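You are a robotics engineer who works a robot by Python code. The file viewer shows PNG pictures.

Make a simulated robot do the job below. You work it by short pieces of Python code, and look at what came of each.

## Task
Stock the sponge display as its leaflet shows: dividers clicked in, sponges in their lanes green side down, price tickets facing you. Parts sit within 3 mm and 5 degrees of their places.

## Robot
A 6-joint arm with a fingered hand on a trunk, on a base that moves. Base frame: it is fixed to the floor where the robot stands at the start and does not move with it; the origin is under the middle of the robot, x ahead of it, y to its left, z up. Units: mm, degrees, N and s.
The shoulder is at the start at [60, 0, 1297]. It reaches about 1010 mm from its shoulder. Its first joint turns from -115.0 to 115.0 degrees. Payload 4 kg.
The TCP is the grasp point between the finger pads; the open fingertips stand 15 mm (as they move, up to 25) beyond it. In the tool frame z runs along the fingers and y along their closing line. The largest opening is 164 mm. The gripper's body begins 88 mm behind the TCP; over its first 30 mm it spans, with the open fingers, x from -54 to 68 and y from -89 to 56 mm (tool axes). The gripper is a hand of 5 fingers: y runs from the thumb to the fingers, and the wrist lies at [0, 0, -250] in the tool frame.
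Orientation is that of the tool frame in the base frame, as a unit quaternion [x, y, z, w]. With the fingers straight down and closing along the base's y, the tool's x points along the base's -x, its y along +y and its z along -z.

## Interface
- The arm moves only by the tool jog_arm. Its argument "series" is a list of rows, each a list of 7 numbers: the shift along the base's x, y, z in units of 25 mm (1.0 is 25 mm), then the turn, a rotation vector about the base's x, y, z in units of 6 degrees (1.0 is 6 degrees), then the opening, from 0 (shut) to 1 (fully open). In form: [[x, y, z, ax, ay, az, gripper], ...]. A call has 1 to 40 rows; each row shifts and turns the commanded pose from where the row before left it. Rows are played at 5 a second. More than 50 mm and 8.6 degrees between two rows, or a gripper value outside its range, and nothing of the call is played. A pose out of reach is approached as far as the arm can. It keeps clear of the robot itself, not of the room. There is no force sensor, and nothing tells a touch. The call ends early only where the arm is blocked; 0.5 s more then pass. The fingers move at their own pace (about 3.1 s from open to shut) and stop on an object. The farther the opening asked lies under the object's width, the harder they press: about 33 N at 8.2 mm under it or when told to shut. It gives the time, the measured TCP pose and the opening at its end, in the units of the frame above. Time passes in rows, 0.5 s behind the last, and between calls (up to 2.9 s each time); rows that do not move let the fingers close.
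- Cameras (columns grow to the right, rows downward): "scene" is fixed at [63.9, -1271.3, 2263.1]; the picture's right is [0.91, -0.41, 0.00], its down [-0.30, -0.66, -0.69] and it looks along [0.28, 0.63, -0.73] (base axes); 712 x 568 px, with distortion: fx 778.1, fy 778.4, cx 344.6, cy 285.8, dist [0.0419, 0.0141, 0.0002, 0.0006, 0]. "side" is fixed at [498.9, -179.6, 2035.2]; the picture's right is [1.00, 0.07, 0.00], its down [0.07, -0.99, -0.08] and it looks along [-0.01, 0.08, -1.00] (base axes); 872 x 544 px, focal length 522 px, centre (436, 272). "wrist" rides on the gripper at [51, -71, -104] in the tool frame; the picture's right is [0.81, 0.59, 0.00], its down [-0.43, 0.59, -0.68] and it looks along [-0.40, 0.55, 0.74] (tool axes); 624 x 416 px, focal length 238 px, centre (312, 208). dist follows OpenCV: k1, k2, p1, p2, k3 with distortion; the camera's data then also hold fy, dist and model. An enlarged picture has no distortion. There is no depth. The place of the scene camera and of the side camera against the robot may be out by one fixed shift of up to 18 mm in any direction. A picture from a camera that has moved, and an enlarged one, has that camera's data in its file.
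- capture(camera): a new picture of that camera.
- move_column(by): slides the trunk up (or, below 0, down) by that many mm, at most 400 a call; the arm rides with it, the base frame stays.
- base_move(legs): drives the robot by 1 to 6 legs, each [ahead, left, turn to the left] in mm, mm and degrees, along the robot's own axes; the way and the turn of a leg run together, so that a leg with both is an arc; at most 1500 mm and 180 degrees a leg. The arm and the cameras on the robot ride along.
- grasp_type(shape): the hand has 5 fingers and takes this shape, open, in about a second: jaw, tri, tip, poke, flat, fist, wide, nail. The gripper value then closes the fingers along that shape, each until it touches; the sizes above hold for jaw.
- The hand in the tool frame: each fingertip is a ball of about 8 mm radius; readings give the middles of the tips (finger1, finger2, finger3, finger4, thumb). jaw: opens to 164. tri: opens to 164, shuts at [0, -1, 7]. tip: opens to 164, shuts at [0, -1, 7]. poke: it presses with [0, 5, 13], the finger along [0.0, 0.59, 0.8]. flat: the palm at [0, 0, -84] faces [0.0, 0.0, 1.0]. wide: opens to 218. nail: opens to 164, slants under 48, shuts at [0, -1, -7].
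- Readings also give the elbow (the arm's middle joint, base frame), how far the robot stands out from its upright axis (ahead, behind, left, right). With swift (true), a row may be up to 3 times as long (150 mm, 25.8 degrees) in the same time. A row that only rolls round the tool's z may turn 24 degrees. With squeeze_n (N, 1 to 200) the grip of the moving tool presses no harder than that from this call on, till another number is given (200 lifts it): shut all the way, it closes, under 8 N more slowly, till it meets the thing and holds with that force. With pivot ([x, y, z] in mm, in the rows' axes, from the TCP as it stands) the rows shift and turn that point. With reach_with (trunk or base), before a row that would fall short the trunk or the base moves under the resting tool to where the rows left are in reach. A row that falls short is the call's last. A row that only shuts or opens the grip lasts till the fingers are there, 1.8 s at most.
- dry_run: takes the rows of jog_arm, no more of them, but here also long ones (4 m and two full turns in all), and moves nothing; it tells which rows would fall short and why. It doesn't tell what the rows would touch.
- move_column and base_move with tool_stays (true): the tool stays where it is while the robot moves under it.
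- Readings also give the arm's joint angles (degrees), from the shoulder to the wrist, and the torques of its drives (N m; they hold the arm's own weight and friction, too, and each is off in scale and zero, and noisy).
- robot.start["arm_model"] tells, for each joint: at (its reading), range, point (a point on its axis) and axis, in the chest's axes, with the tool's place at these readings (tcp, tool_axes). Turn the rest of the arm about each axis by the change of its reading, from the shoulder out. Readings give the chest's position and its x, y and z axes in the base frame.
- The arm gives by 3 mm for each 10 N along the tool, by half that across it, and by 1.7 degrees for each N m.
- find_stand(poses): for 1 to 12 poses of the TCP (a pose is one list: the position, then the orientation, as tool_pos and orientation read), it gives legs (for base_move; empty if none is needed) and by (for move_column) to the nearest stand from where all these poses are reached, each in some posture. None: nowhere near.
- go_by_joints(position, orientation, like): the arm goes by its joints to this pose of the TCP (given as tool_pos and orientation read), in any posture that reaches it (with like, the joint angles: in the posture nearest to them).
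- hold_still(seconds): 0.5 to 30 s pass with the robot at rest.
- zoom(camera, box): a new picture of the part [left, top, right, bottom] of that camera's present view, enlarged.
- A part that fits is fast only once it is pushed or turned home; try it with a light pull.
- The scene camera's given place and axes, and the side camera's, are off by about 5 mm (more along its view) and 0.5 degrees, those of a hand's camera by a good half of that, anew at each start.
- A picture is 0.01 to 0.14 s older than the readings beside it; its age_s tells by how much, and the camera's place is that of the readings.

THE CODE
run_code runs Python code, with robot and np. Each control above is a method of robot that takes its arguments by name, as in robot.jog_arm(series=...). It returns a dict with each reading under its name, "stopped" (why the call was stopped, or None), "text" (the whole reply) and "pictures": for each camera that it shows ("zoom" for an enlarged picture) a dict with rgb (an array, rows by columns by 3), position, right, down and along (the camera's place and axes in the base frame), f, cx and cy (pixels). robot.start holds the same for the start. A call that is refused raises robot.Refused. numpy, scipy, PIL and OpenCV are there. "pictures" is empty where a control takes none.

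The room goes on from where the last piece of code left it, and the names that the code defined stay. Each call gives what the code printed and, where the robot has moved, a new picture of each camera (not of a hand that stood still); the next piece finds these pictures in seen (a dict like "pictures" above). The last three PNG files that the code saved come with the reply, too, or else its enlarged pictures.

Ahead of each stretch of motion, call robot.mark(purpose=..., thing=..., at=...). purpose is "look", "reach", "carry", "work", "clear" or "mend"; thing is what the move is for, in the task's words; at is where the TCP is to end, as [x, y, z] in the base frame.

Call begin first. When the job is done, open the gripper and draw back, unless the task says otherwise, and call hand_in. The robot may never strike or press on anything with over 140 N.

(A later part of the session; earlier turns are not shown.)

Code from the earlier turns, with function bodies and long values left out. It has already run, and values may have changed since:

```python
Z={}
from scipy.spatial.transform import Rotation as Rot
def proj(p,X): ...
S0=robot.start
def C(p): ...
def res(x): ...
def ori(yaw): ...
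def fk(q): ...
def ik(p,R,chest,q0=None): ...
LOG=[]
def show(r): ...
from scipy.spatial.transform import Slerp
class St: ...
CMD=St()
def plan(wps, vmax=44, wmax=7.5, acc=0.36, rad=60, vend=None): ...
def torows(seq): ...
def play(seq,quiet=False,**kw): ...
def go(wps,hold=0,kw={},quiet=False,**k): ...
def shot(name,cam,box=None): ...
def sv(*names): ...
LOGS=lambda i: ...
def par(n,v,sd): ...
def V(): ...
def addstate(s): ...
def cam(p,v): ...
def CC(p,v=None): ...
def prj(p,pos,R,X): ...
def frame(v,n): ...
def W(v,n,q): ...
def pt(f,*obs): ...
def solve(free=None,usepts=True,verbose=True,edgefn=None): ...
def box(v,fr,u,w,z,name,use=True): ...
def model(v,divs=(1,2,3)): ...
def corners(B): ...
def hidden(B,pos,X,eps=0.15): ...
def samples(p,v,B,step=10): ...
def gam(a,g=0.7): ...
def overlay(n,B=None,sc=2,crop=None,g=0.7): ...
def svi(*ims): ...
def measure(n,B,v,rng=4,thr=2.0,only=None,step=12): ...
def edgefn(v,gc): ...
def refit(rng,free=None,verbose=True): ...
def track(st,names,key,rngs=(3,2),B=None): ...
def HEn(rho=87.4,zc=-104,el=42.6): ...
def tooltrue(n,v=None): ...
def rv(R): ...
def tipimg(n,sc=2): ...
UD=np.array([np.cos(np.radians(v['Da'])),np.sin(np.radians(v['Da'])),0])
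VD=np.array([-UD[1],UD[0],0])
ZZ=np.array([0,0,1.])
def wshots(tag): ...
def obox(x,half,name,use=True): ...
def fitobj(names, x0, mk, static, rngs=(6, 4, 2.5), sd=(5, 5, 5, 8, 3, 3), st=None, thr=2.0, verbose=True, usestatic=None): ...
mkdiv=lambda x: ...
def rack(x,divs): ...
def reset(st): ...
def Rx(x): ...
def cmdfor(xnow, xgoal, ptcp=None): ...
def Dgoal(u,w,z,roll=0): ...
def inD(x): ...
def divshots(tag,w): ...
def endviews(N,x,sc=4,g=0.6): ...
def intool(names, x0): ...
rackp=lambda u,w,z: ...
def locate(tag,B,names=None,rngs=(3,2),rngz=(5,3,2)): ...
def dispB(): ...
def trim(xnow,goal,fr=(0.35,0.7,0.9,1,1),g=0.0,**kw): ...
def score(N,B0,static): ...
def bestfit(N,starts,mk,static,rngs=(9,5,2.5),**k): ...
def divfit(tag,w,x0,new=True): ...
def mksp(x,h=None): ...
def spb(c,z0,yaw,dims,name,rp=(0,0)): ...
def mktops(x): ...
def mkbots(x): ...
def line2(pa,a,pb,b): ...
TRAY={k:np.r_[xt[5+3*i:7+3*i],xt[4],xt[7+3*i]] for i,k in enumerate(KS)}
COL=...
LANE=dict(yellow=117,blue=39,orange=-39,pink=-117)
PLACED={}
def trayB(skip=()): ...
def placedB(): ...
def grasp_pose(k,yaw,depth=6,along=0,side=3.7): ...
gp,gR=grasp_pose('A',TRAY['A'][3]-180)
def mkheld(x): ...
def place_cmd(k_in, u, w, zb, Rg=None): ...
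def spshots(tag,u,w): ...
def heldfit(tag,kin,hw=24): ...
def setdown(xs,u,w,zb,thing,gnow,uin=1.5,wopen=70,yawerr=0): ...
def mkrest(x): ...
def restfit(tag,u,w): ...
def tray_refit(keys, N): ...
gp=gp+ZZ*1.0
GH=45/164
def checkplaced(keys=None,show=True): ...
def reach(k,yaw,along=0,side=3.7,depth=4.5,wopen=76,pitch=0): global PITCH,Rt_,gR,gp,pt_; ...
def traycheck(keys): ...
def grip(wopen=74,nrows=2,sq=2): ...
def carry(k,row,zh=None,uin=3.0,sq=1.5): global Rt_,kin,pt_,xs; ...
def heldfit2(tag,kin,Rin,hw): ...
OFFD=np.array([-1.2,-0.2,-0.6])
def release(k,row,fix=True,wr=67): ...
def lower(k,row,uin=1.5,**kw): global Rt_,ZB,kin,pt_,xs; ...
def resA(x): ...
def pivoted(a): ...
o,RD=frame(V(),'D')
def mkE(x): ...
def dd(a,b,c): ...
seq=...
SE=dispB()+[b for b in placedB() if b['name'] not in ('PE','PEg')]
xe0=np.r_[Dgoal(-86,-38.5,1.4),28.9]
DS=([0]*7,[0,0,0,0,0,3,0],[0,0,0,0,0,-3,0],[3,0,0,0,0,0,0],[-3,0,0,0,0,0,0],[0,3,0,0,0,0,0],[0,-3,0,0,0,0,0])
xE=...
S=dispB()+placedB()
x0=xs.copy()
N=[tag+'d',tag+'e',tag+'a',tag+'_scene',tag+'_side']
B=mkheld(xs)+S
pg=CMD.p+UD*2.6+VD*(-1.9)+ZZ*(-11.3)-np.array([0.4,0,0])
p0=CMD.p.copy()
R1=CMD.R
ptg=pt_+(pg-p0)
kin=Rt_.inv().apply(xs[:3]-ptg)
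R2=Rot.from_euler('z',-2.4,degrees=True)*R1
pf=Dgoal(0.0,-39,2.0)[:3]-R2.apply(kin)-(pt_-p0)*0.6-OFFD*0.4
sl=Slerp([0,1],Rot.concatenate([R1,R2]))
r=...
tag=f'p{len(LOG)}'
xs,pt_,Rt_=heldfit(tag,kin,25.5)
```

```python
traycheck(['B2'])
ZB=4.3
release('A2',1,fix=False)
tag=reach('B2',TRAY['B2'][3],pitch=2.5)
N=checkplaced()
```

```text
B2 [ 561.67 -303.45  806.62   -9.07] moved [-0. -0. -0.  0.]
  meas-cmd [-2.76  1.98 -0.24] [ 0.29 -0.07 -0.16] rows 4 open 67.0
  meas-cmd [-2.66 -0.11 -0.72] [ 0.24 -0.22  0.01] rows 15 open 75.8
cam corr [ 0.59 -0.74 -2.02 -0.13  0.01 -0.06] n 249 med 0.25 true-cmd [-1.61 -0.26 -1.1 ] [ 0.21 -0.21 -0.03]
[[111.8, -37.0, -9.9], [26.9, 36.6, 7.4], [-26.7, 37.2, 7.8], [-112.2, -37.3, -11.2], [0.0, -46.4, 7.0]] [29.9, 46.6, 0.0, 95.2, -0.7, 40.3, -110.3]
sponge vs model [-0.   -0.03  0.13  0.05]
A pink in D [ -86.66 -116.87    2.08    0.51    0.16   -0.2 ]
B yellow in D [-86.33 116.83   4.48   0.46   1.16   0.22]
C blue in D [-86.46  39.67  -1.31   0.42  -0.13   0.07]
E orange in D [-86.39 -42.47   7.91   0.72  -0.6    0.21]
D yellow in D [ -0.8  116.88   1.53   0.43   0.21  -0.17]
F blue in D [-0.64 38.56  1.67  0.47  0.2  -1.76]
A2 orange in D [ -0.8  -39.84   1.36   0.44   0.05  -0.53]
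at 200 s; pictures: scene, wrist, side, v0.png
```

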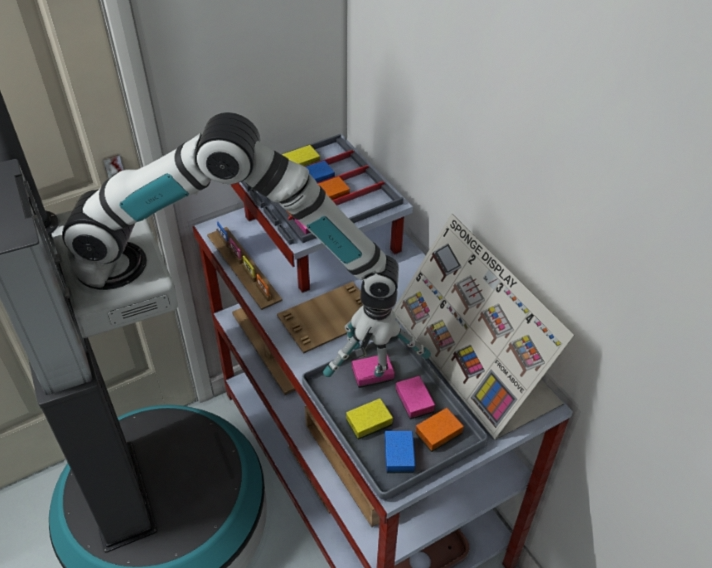

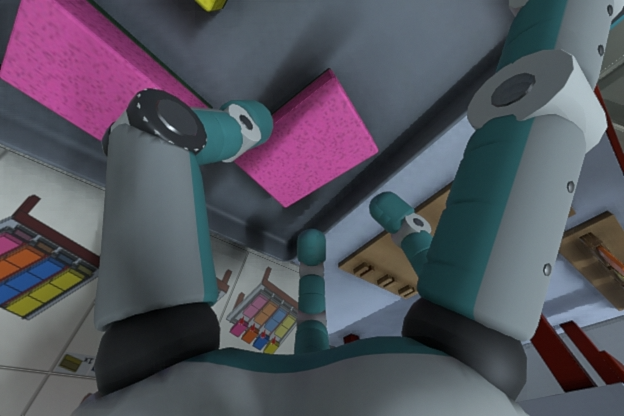

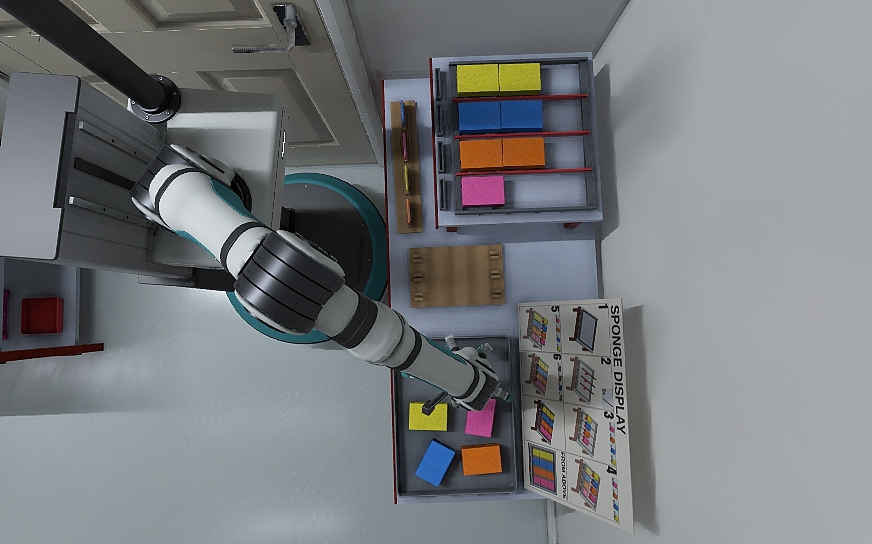

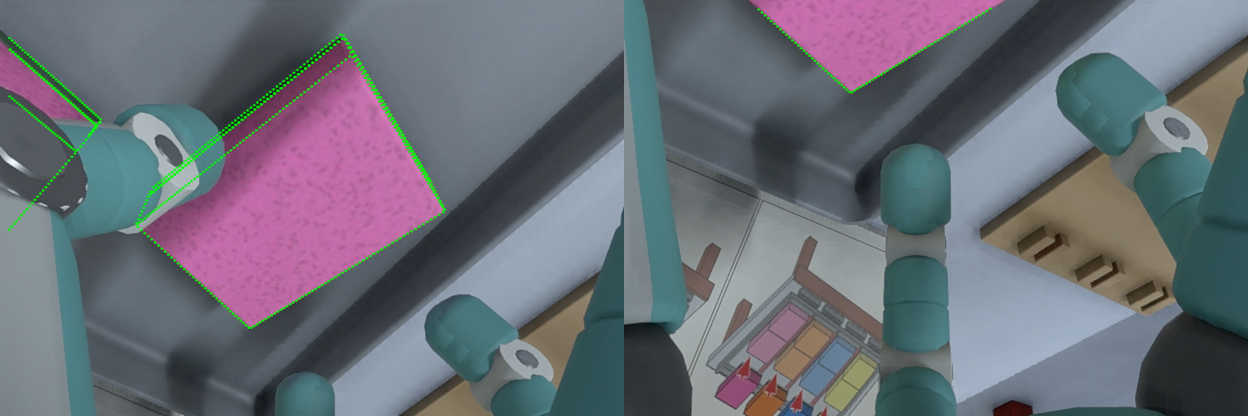

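```python
def checkplaced(keys=None,show=True):
    tag=f'c{len(LOG)}'; N=[]
    for cn,bx in (('side',[435,55,580,145]),('side',[435,130,580,220]),('side',[490,55,635,145]),('side',[490,130,635,220]),('scene',[240,130,370,234]),('scene',[275,150,405,254])):
        n=f'{tag}_{len(N)}'; shot(n,cn,bx); N.append(n)
    for k in keys or list(PLACED):
        S=dispB()+[b for b in placedB() if b['name'] not in ('P'+k,'P'+k+'g')]
        e=inD(PLACED[k]); x0=Dgoal(e[0],e[1],1.42,0.45); x0[5]+=e[5]
        x=fitobj(N,x0,mkrest,S,rngs=(9,6,3,2),sd=(4,4,.01,.01,.01,3),verbose=False); PLACED[k]=x; print(k,COL[k],'in D',inD(x)[[0,1,5]],'score',round(score(N[:4],mkrest(x),S)))
    return N
PLACED['B']=Dgoal(-86.2,118,1.4); PLACED['C']=Dgoal(-86.5,38.7,1.4); PLACED['E']=Dgoal(-86.4,-40.8,1.4)
N=checkplaced()
r=grip(74)
if r['opening']<62: carry('B2',1,uin=4)
```

```text
A pink in D [ -86.54 -116.75   -0.22] score 179
B yellow in D [-85.35 118.13  -0.25] score 159
C blue in D [-86.72  38.7    0.09] score 233
E orange in D [-85.6  -40.74   0.54] score 121
D yellow in D [ -0.68 116.94  -0.25] score 237
F blue in D [-0.51 38.65 -1.83] score 336
A2 orange in D [ -0.79 -39.86  -0.55] score 258
  meas-cmd [-2.04 -1.74  0.24] [ 0.24 -0.22 -0.05] rows 7 open 60.6
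203.1 [[109.4, -35.4, -8.3], [23.0, 32.0, 6.6], [-22.1, 31.1, 6.8], [-108.0, -35.1, -6.5], [0.1, -37.7, 5.9]]
  meas-cmd [-1.43 -0.2   0.96] [ 0.15 -0.2  -0.06] rows 15 open 57.4
[-9.6, 36.0, 0.0, 87.1, 0.4, 59.0, -86.9]
cam corr [ 0.71 -1.23 -0.12 -0.07  0.09  0.12] n 684 med 0.52 true-cmd [-1.73 -0.07  0.63] [ 0.01 -0.12 -0.09]
scores [261, 261, 254, 181, 181]
fit [662.77  76.15 999.6    0.54  -0.27   5.48  25.93] sd [0.03 0.07 0.09 0.12 0.13 0.07 0.05] cam [] {'p87a': 111, 'p87c': 83, 'p87_scene': 87, 'p87_side': 68} med 0.22
in D [   1.12 -117.24   38.86    0.51   -0.19   -0.82] hw 26.0 in tool [ 0.31 -4.87 30.35] tips [[106.8, -35.3, -5.9], [21.8, 29.8, 6.9], [-21.9, 29.1, 6.8], [-107.2, -35.0, -4.8], [0.3, -37.0, 7.9]]
at 207 s; pictures: scene, wrist, side, v0.png
```

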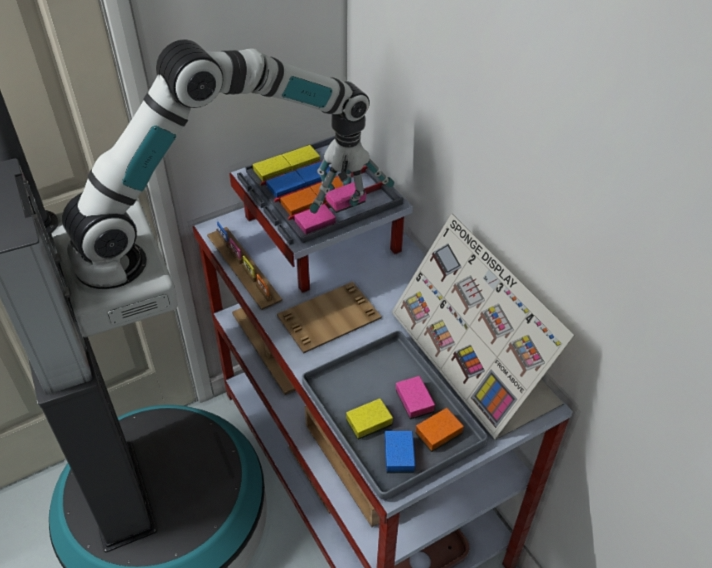

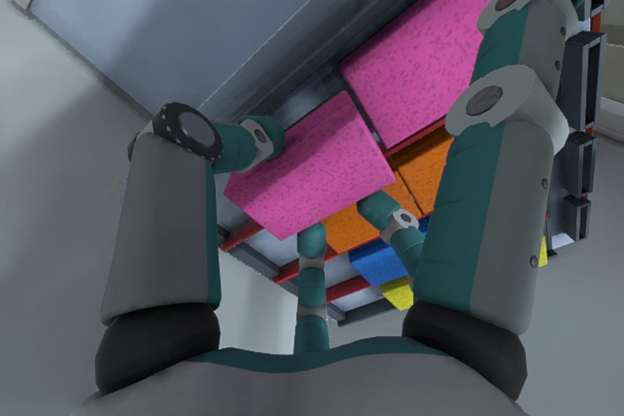

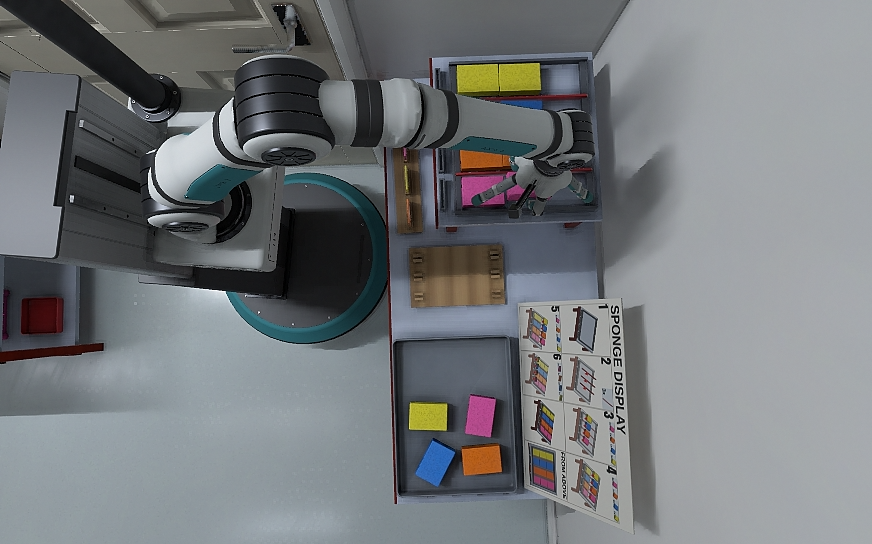

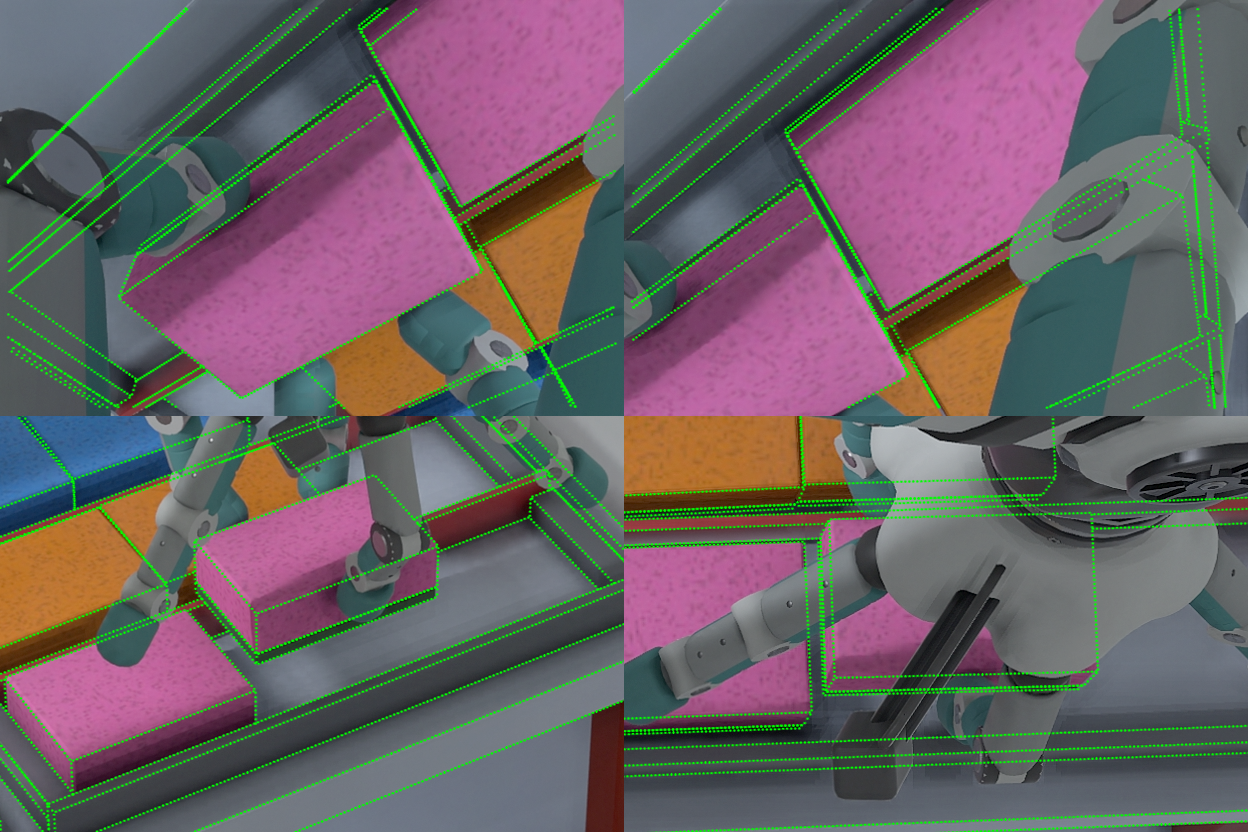

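```python
lower('B2',1,uin=1.8)
```

```text
meas-cmd [-3.74 -1.12  1.28] [-0.05 -0.09 -0.29] rows 6 open 57.4
cam corr [ 1.27  0.   -1.    0.    0.1   0.16] n 566 med 0.75 true-cmd [-2.48  0.44  0.06] [-0.1   0.01 -0.32]
carried over [  -1.75 -116.19    6.37    0.12    0.01   -0.29] 
in D [  -1.62 -116.5     7.13    0.14    0.6     0.15] hw 25.8 in tool [ 0.39 -5.22 29.69] score 214 tips [[106.8, -35.3, -5.9], [21.8, 29.8, 6.9], [-21.9, 29.1, 6.8], [-107.2, -35.0, -4.8], [0.3, -37.0, 7.9]]
want -0.8 -117 6.528032219549573
at 209 s; pictures: scene, wrist, side, v0.png
```

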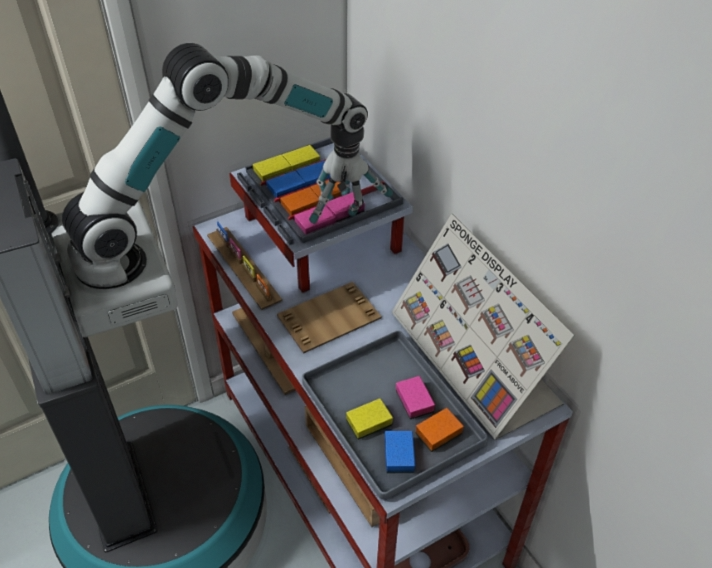

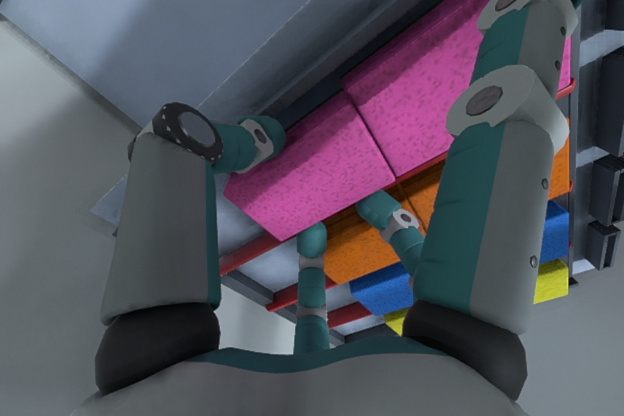

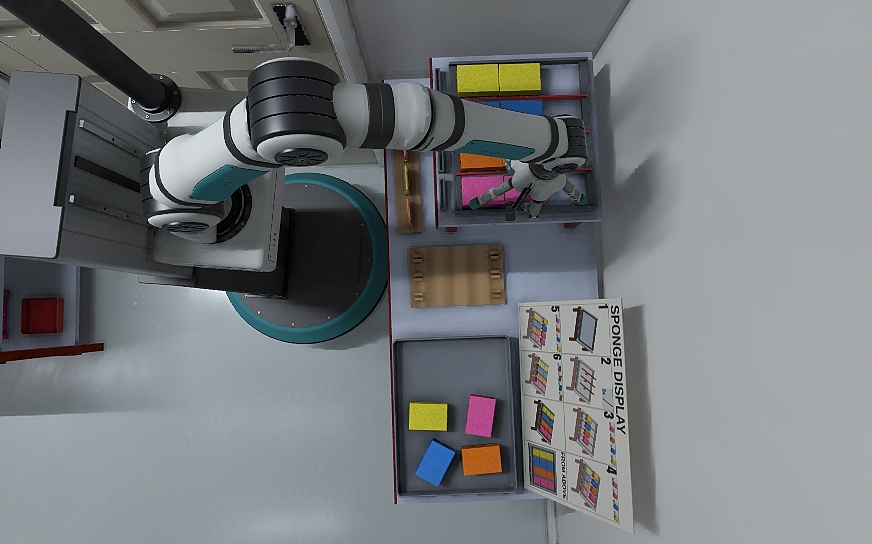

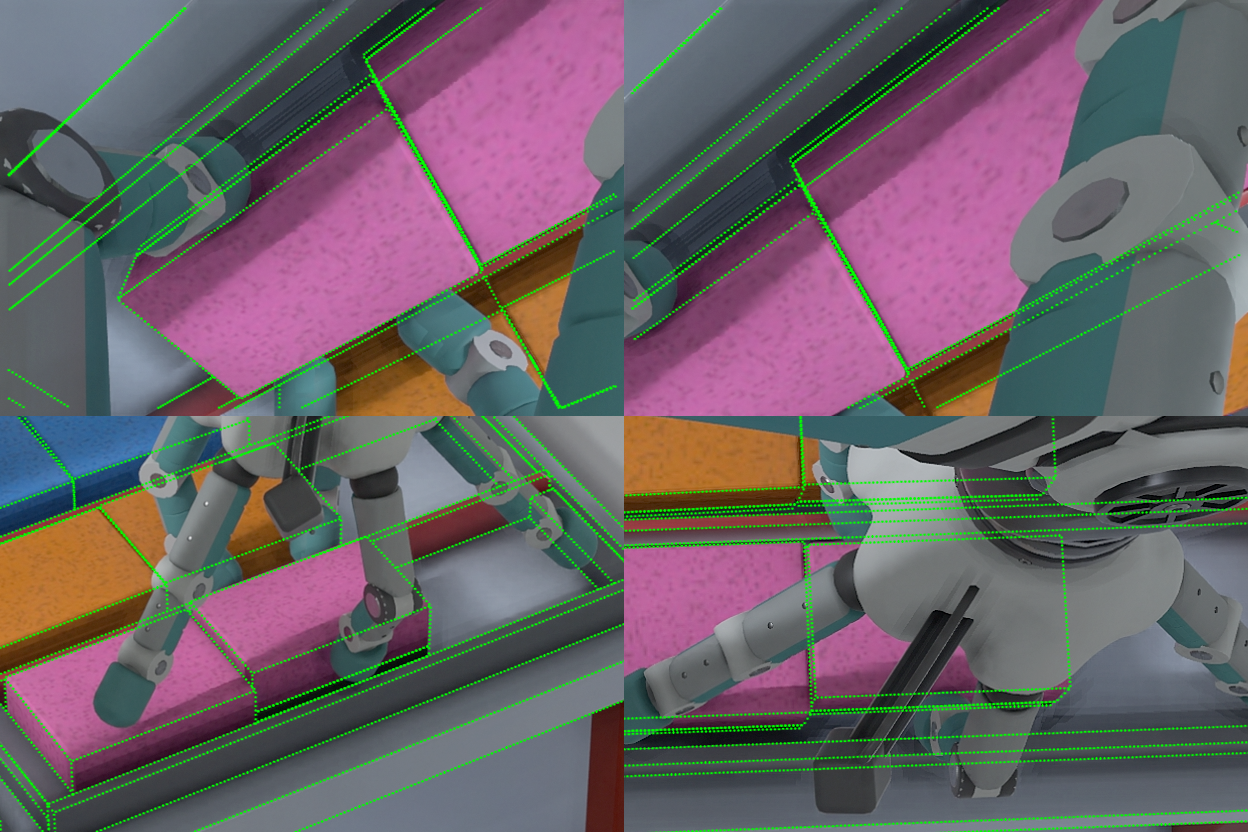

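```python
traycheck(['C2','D2','E2','F2'])
ZB=5.6
release('B2',1)
tag=reach('D2',TRAY['D2'][3]-180-1.8,along=-3,side=3.0,pitch=1.5)
N=checkplaced()
def tipsw(p,R,T): return p+R.apply(np.array(T))
TO=[[112.2,-36.5,-10.6],[27,37,7],[-27,37,7],[-112.2,-36.5,-10.6],[0,-46,6.5]]; TC=[[107,-35,-5.5],[21,29,6.5],[-21,29,6.5],[-107,-35,-5.5],[0,-36.3,6.3]]
def clear(p,R,skip=()):
    for nm,T in (('open',TO),('shut',TC)):
        P=tipsw(p,R,T); out=[]
        for k,x in TRAY.items():
            if k in skip: continue
            q=Rot.from_euler('z',-x[3],degrees=True).apply(P-np.r_[x[:2],x[2]+13.6]); d=np.linalg.norm(np.maximum(abs(q)-[42.5,29,15],0),axis=1)-8
            out.append((k,int(d.argmin()),round(float(d.min()),1)))
        print(nm,out,P[[0,3]].round(0).tolist())
clear(gp,gR)
```

```text
C2 [ 498.19 -418.88  806.62    2.36] moved [ 0. -0. -0. -0.]
D2 [ 615.56 -409.04  806.54   85.67] moved [ 0.    0.   -0.01  0.  ]
E2 [ 521.49 -519.31  806.46   66.43] moved [-0.   -0.01 -0.04 -0.  ]
F2 [ 624.59 -505.17  806.47    9.35] moved [-0. -0.  0. -0.]
trim [ 0.82 -0.3  -1.53]
  meas-cmd [-2.02 -0.16  0.3 ] [ 0.06 -0.08 -0.41] rows 2 open 57.1
  meas-cmd [-1.72  0.64  0.1 ] [-0.06  0.02 -0.4 ] rows 4 open 66.3
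  meas-cmd [-3.76  1.28  2.36] [ 0.13  0.08 -0.28] rows 18 open 73.9
cam corr [ 1.86 -0.25 -1.04  0.04 -0.05  0.1 ] n 320 med 0.39 true-cmd [-2.92 -2.09  1.04] [ 0.1   0.25 -0.29]
[[110.6, -35.6, -7.5], [26.7, 37.6, 7.5], [-27.1, 36.9, 7.4], [-112.6, -36.9, -10.9], [0.4, -46.3, 6.8]] [36.2, 59.2, 0.0, 69.9, 1.8, 51.7, -30.9]
sponge vs model [-1.22  0.1   0.14 -0.08]
A pink in D [ -85.31 -116.69   -0.12] score 159
B yellow in D [-85.37 118.13  -0.24] score 160
C blue in D [-86.73  38.7    0.1 ] score 232
E orange in D [-85.2  -40.73   0.59] score 158
D yellow in D [ -0.69 116.94  -0.25] score 239
F blue in D [-0.51 38.65 -1.84] score 336
A2 orange in D [ -0.55 -38.32   0.55] score 261
B2 pink in D [  -0.48 -116.77   -1.77] score 218
open [('C2', 4, 23.9), ('D2', 2, 2.2), ('E2', 3, 7.7), ('F2', 3, 8.5)] [[593.0, -291.0, 850.0], [569.0, -514.0, 844.0]]
shut [('C2', 4, 33.5), ('D2', 2, -5.6), ('E2', 3, 5.2), ('F2', 3, 3.6)] [[594.0, -296.0, 845.0], [571.0, -509.0, 839.0]]
at 216 s; pictures: scene, wrist, side, v0.png
```

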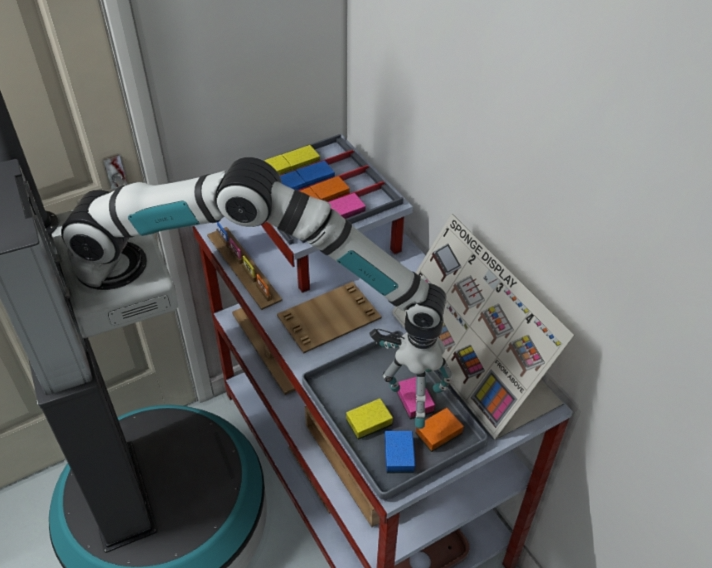

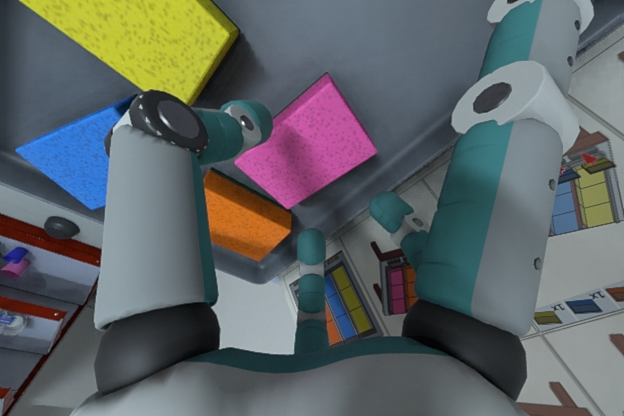

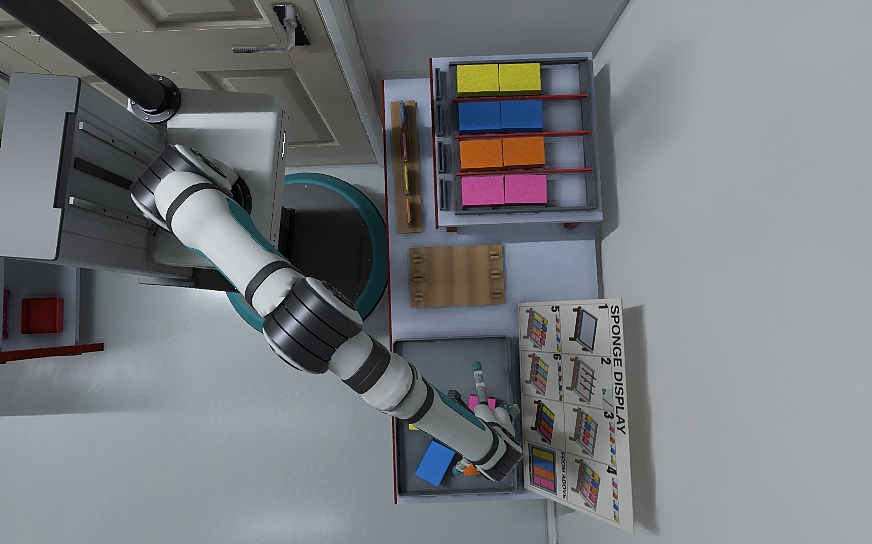

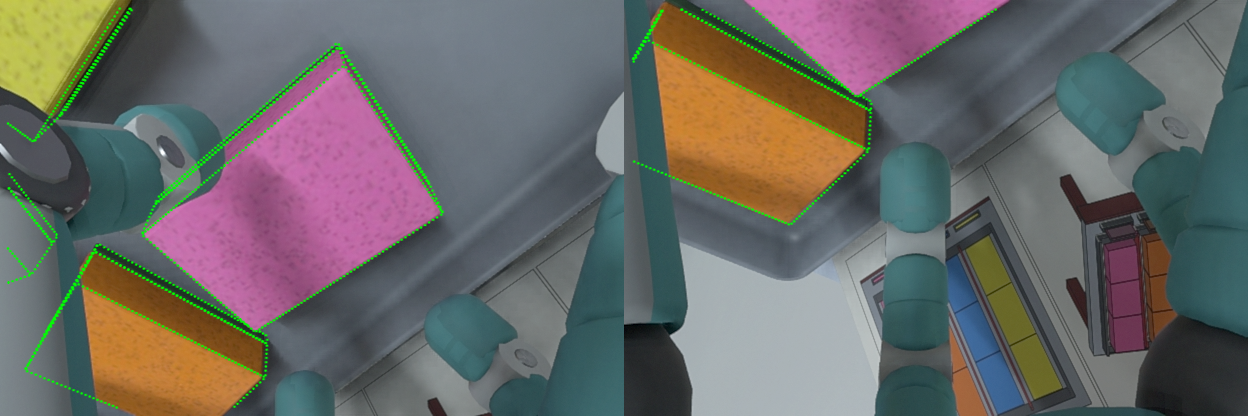

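```python
gp=gp+[1,0,0]; TRAY['D2'][0]+=1
for k,u in (('A',-86.6),('B',-86.2),('E',-86.4)):
    e=inD(PLACED[k]); PLACED[k][:3]+=UD*(u-e[0])
r=grip(75)
if r['opening']<62: carry('D2',2)
```

```text
meas-cmd [-2.12  0.62 -0.1 ] [ 0.13  0.08 -0.2 ] rows 7 open 60.0
218.8 [[105.1, -34.1, -4.7], [22.2, 29.9, 5.2], [-22.3, 31.5, 7.0], [-106.6, -34.9, -5.7], [0.5, -37.3, 7.1]]
  meas-cmd [-1.13 -0.1  -0.14] [ 0.31 -0.11 -0.41] rows 20 open 55.9
[-9.1, 48.4, 0.0, 66.0, 0.4, 66.9, -87.2]
cam corr [ 0.17 -1.4  -1.55  0.13  0.02  0.13] n 757 med 0.48 true-cmd [-1.59 -0.72 -1.03] [ 0.33  0.02 -0.28]
scores [223, 219, 215, 145, 143]
fit [ 744.9    84.49 1001.41    1.74   -0.23    7.83   24.98] sd [0.04 0.08 0.13 0.16 0.12 0.06 0.05] cam [] {'p93a': 109, 'p93c': 81, 'p93_scene': 69, 'p93_side': 66} med 0.23
in D [  83.87 -117.7    40.05    1.62   -0.02    1.57] hw 25.2 in tool [-2.24 -4.83 27.44] tips [[106.6, -35.2, -5.9], [21.0, 29.2, 5.6], [-20.5, 29.8, 6.3], [-106.2, -35.2, -5.6], [0.0, -36.3, 7.1]]
at 224 s; pictures: scene, wrist, side, v0.png
```

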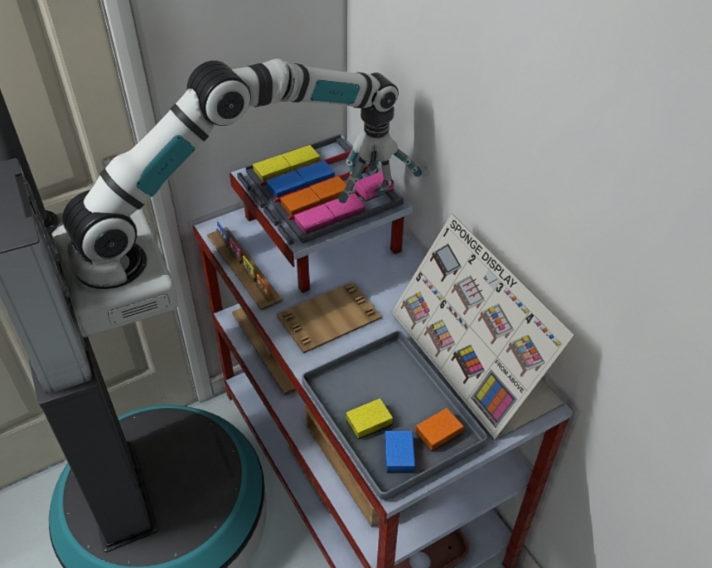

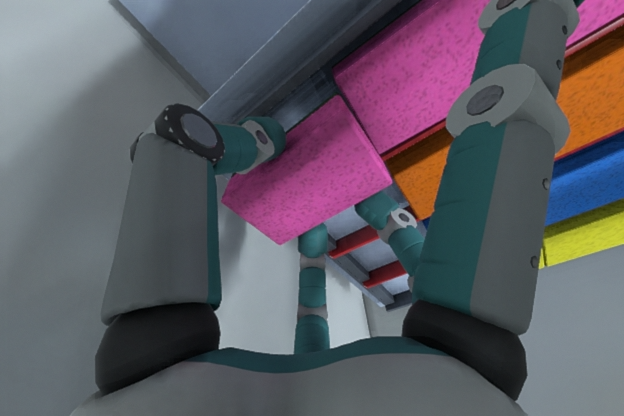

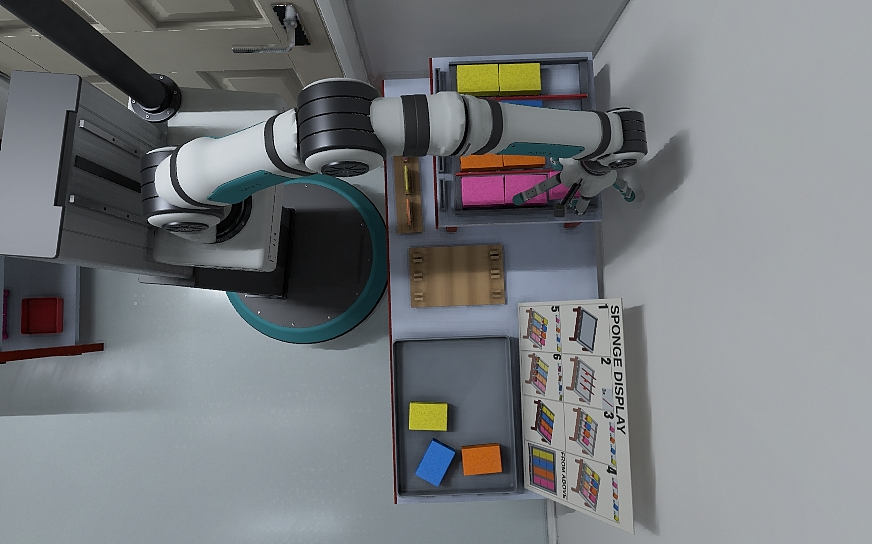

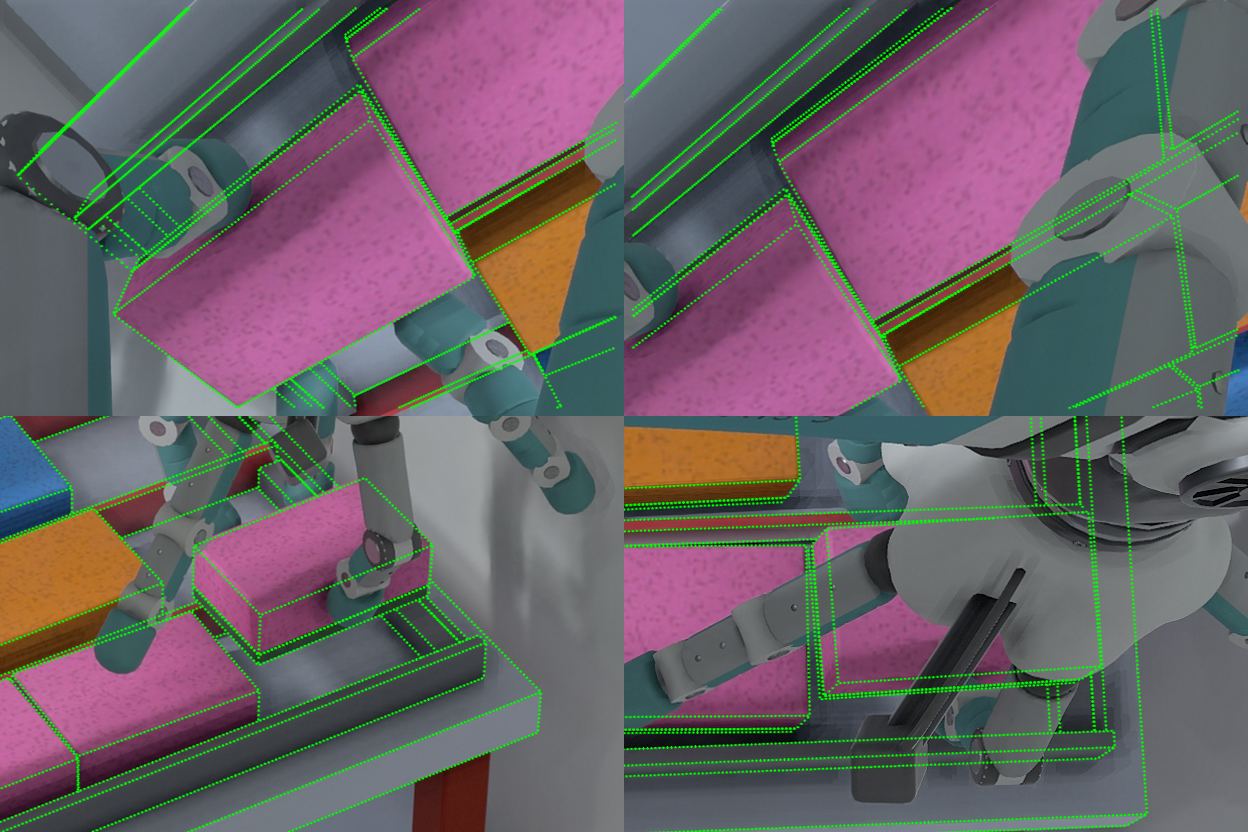

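```python
def lowerb(k,u=85.7,yaw=0,hb=28.6,**kw):
    global xs,pt_,Rt_,kin,ZB
    w=LANE[COL[k]]; Rin=Rt_.inv()*Rx(xs)
    low=min((pt_+Rt_.apply(TC[i]))[2] for i in (1,2,4))-xs[2]
    ZB=hb-low
    goal=Dgoal(u,w+0.2,ZB); goal[3]=xs[3]*0.3; goal[4]=xs[4]*0.3; goal[5]+=yaw
    pc,Rc=cmdfor(xs[:6],goal); pc=pc+0.4*((pt_-CMD.p)-np.array([-1.9,-0.2,-0.2])); sl=Slerp([0,1],Rot.concatenate([CMD.R,Rc])); p0=CMD.p.copy(); h=p0[2]-pc[2]
    def at(du,z): return pc+UD*du+ZZ*(z-ZB)
    seq=[(np.r_[(p0+(pc+UD*2.2-p0)*0.9)[:2],p0[2]-0.1*h],sl(0.9),GH),(at(2.2,28),Rc,GH),(at(0.6,20),Rc,GH),(at(-0.5,14),Rc,GH),(at(-0.5,ZB+2),Rc,GH),(at(-0.1,ZB+0.3),Rc,GH),(pc,Rc,GH)]
    r=play(seq,quiet=True,**kw)
    tag=f'p{len(LOG)}'; spshots(tag,u,w); xs,pt_,Rt_=heldfit2(tag,kin,Rin,xs[6]); kin=Rt_.inv().apply(xs[:3]-pt_); print('want',u,w,ZB)
lowerb('D2',85.8,-0.7)
```

```text
meas-cmd [-2.   -0.56  0.48] [ 0.04 -0.07 -0.19] rows 7 open 56.7
cam corr [-0.47  0.17 -0.22  0.08  0.07  0.15] n 852 med 0.56 true-cmd [-1.7  -0.56  0.49] [ 0.17 -0.07 -0.08]
carried over [  85.77 -116.94    9.07    0.36   -0.09   -0.59] 
in D [  85.85 -116.71    9.03    0.06   -0.06   -0.92] hw 25.2 in tool [-2.07 -4.66 27.35] score 223 tips [[106.6, -35.2, -5.9], [21.0, 29.2, 5.6], [-21.3, 29.2, 5.6], [-106.2, -35.2, -5.6], [0.4, -35.8, 5.9]]
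want 85.8 -117 7.994751067258996
at 226 s; pictures: scene, wrist, side, v0.png
```

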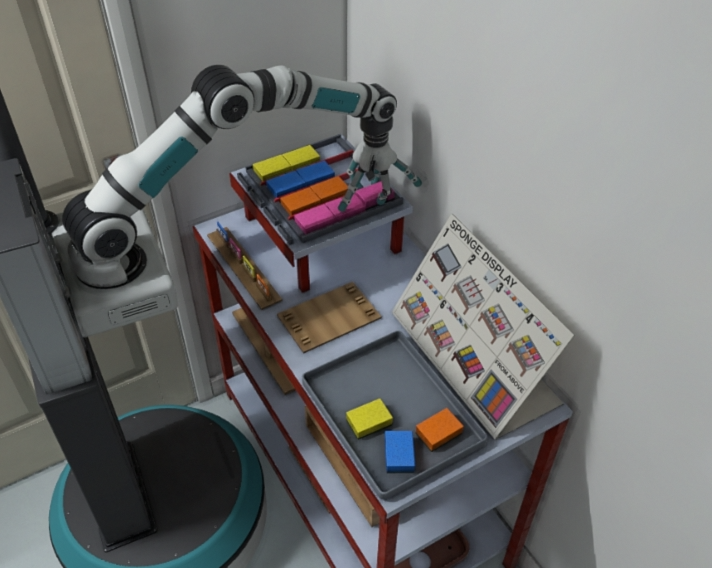

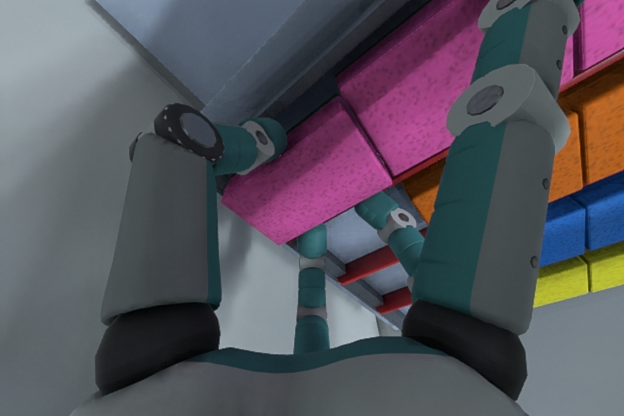

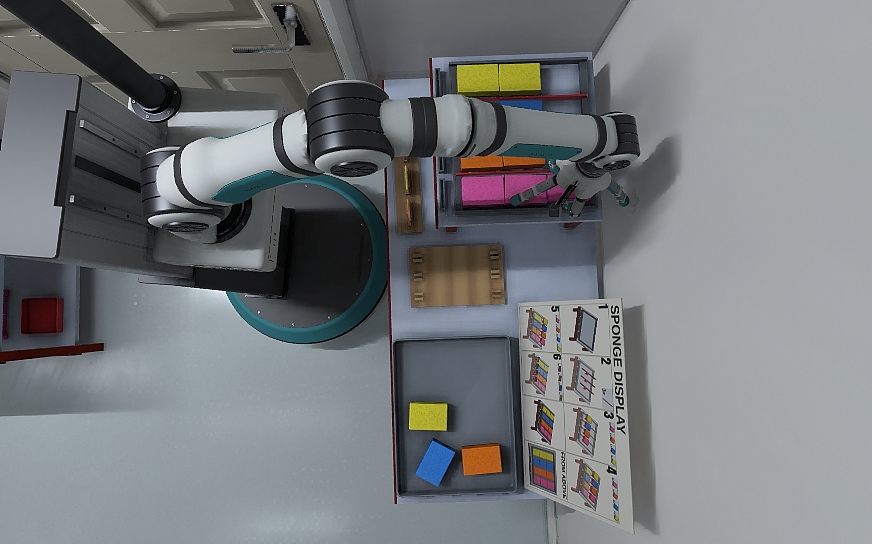

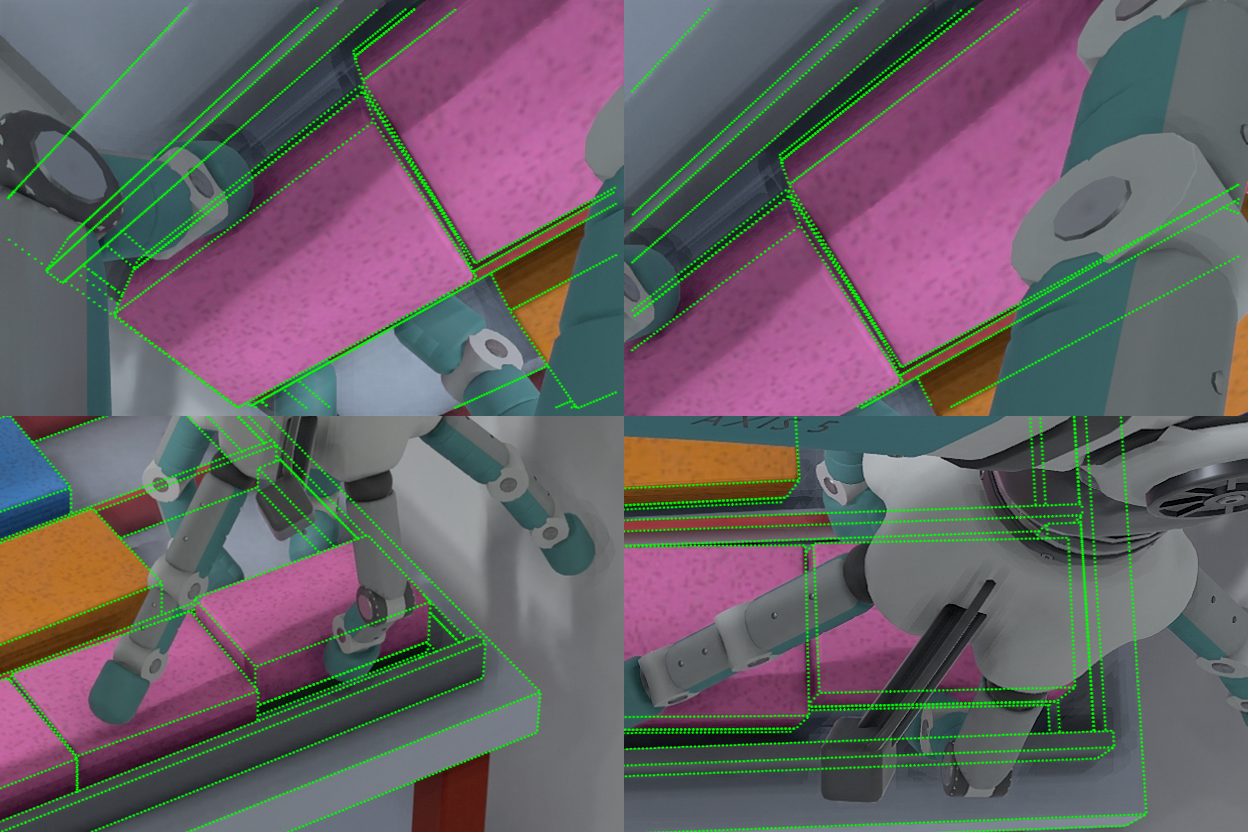

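```python
traycheck(['C2','E2','F2'])
p,R=grasp_pose('C2',TRAY['C2'][3],depth=4.0,along=-3); clear(p,R*Rot.from_euler('y',1.5,degrees=True))
ZB=7.4
release('D2',2)
tag=reach('C2',TRAY['C2'][3],along=-3,depth=4.0,pitch=1.5)
N=checkplaced(['A2','B2','D2'])
```

```text
C2 [ 498.18 -418.88  806.62    2.35] moved [-0. -0.  0. -0.]
E2 [ 521.49 -519.3   806.48   66.42] moved [ 0.    0.01  0.02 -0.01]
F2 [ 624.61 -505.17  806.44    9.35] moved [ 0.02 -0.01 -0.03 -0.  ]
open [('C2', 2, 3.7), ('E2', 4, 8.9), ('F2', 3, 24.3)] [[385.0, -456.0, 851.0], [609.0, -447.0, 845.0]]
shut [('C2', 4, -4.4), ('E2', 4, 15.2), ('F2', 3, 25.3)] [[390.0, -455.0, 845.0], [603.0, -446.0, 840.0]]
trim [-0.25 -0.09 -1.63]
  meas-cmd [-2.01  1.73 -0.02] [ 0.04 -0.07 -0.19] rows 2 open 56.8
  meas-cmd [-0.61  0.13 -0.32] [ 0.04 -0.18 -0.18] rows 4 open 67.6
  meas-cmd [-0.34 -2.99 -2.02] [ 0.03 -0.01 -0.29] rows 17 open 75.5
cam corr [ 1.68 -0.42 -1.09 -0.04  0.04  0.03] n 270 med 0.34 true-cmd [-0.41 -3.37 -2.32] [ 0.01  0.2  -0.37]
[[112.4, -37.2, -11.3], [27.1, 37.6, 7.1], [-26.4, 37.3, 6.5], [-112.0, -37.1, -11.0], [-0.5, -45.8, 6.9]] [43.3, 48.3, 0.0, 92.0, -1.6, 40.8, -134.1]
sponge vs model [-0.05 -0.06  0.15 -0.1 ]
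A2 orange in D [ -0.55 -38.32   0.54] score 263
B2 pink in D [  -0.53 -116.79   -1.78] score 209
D2 pink in D [  84.94 -116.49   -2.45] score 197
at 233 s; pictures: scene, wrist, side, v0.png
```

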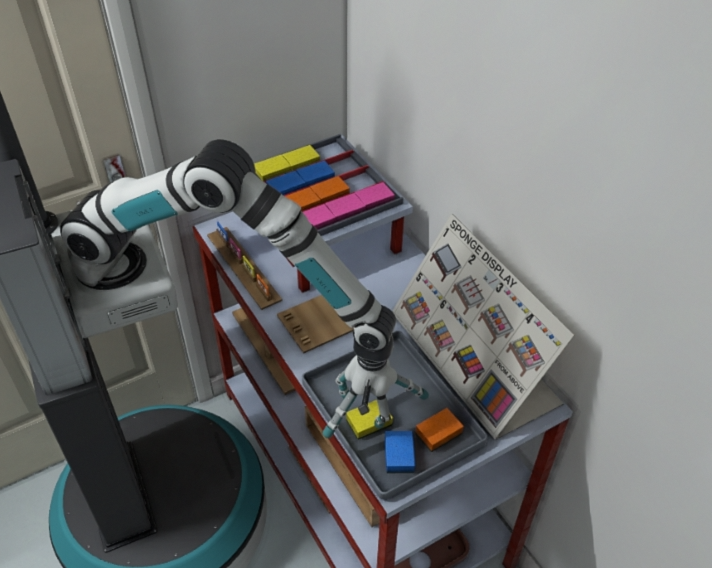

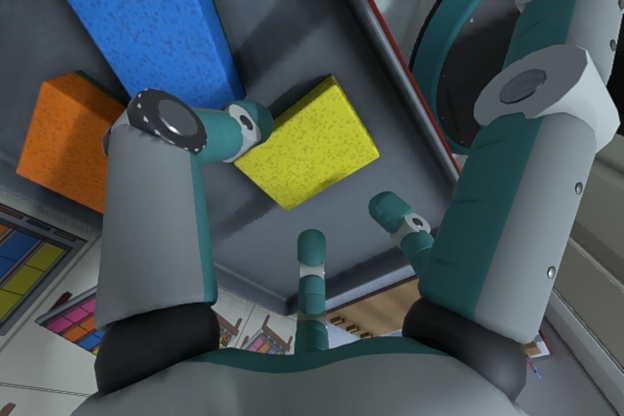

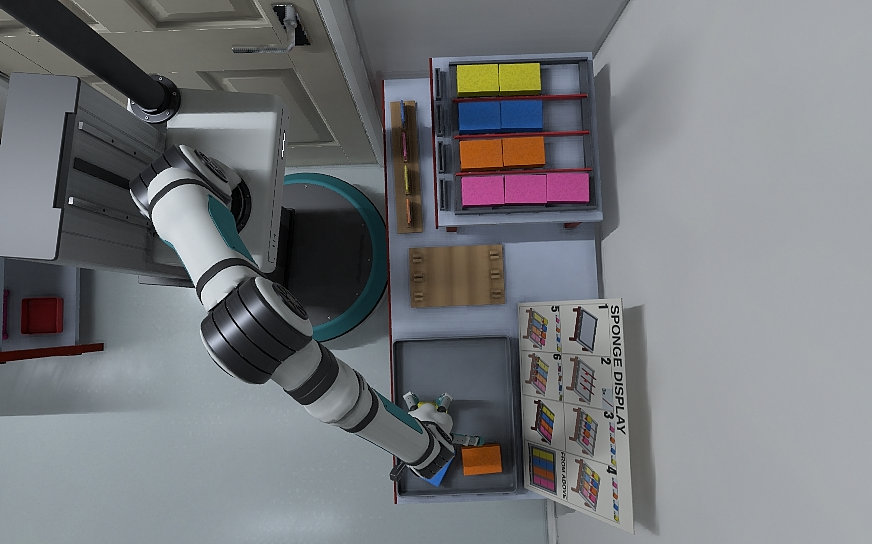

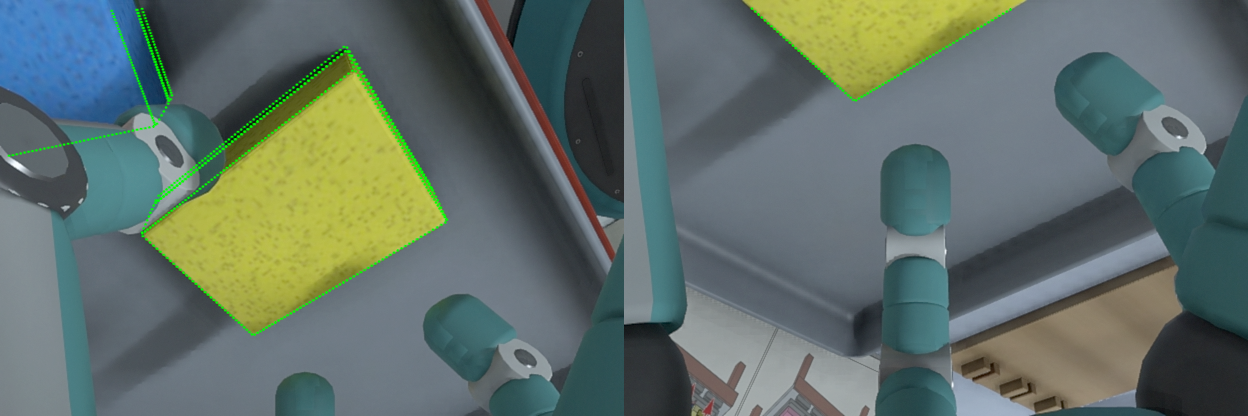

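```python
shot('w1','side',[560,0,680,75]); shot('w2','scene',[300,0,400,150]); svi(gam(Z['w1']['rgb'],0.8),gam(Z['w2']['rgb'],0.8))
kin0=np.array([-2.2,-4.6,30]); pc,Rc=place_cmd(kin0,85.6,117,37,ori(V()['Da'])*Rot.from_euler('y',1.5,degrees=True))
d=robot.dry_run(series=torows([(np.r_[CMD.p[:2],1054],CMD.R,CMD.g),(np.r_[pc[:2],1054],Rc,CMD.g),(pc,Rc,CMD.g),(pc-ZZ*30,Rc,CMD.g)])); print(d['text'])
```

```text
every row is in reach
fingertips at the last pose, as now bent (base frame): [[608.0, 274.0, 1011.0], [685.0, 356.0, 991.0], [739.0, 362.0, 991.0], [832.0, 298.0, 1006.0], [721.0, 277.0, 991.0]]
at 233 s; pictures: scene, wrist, side, v0.png, v1.png
```

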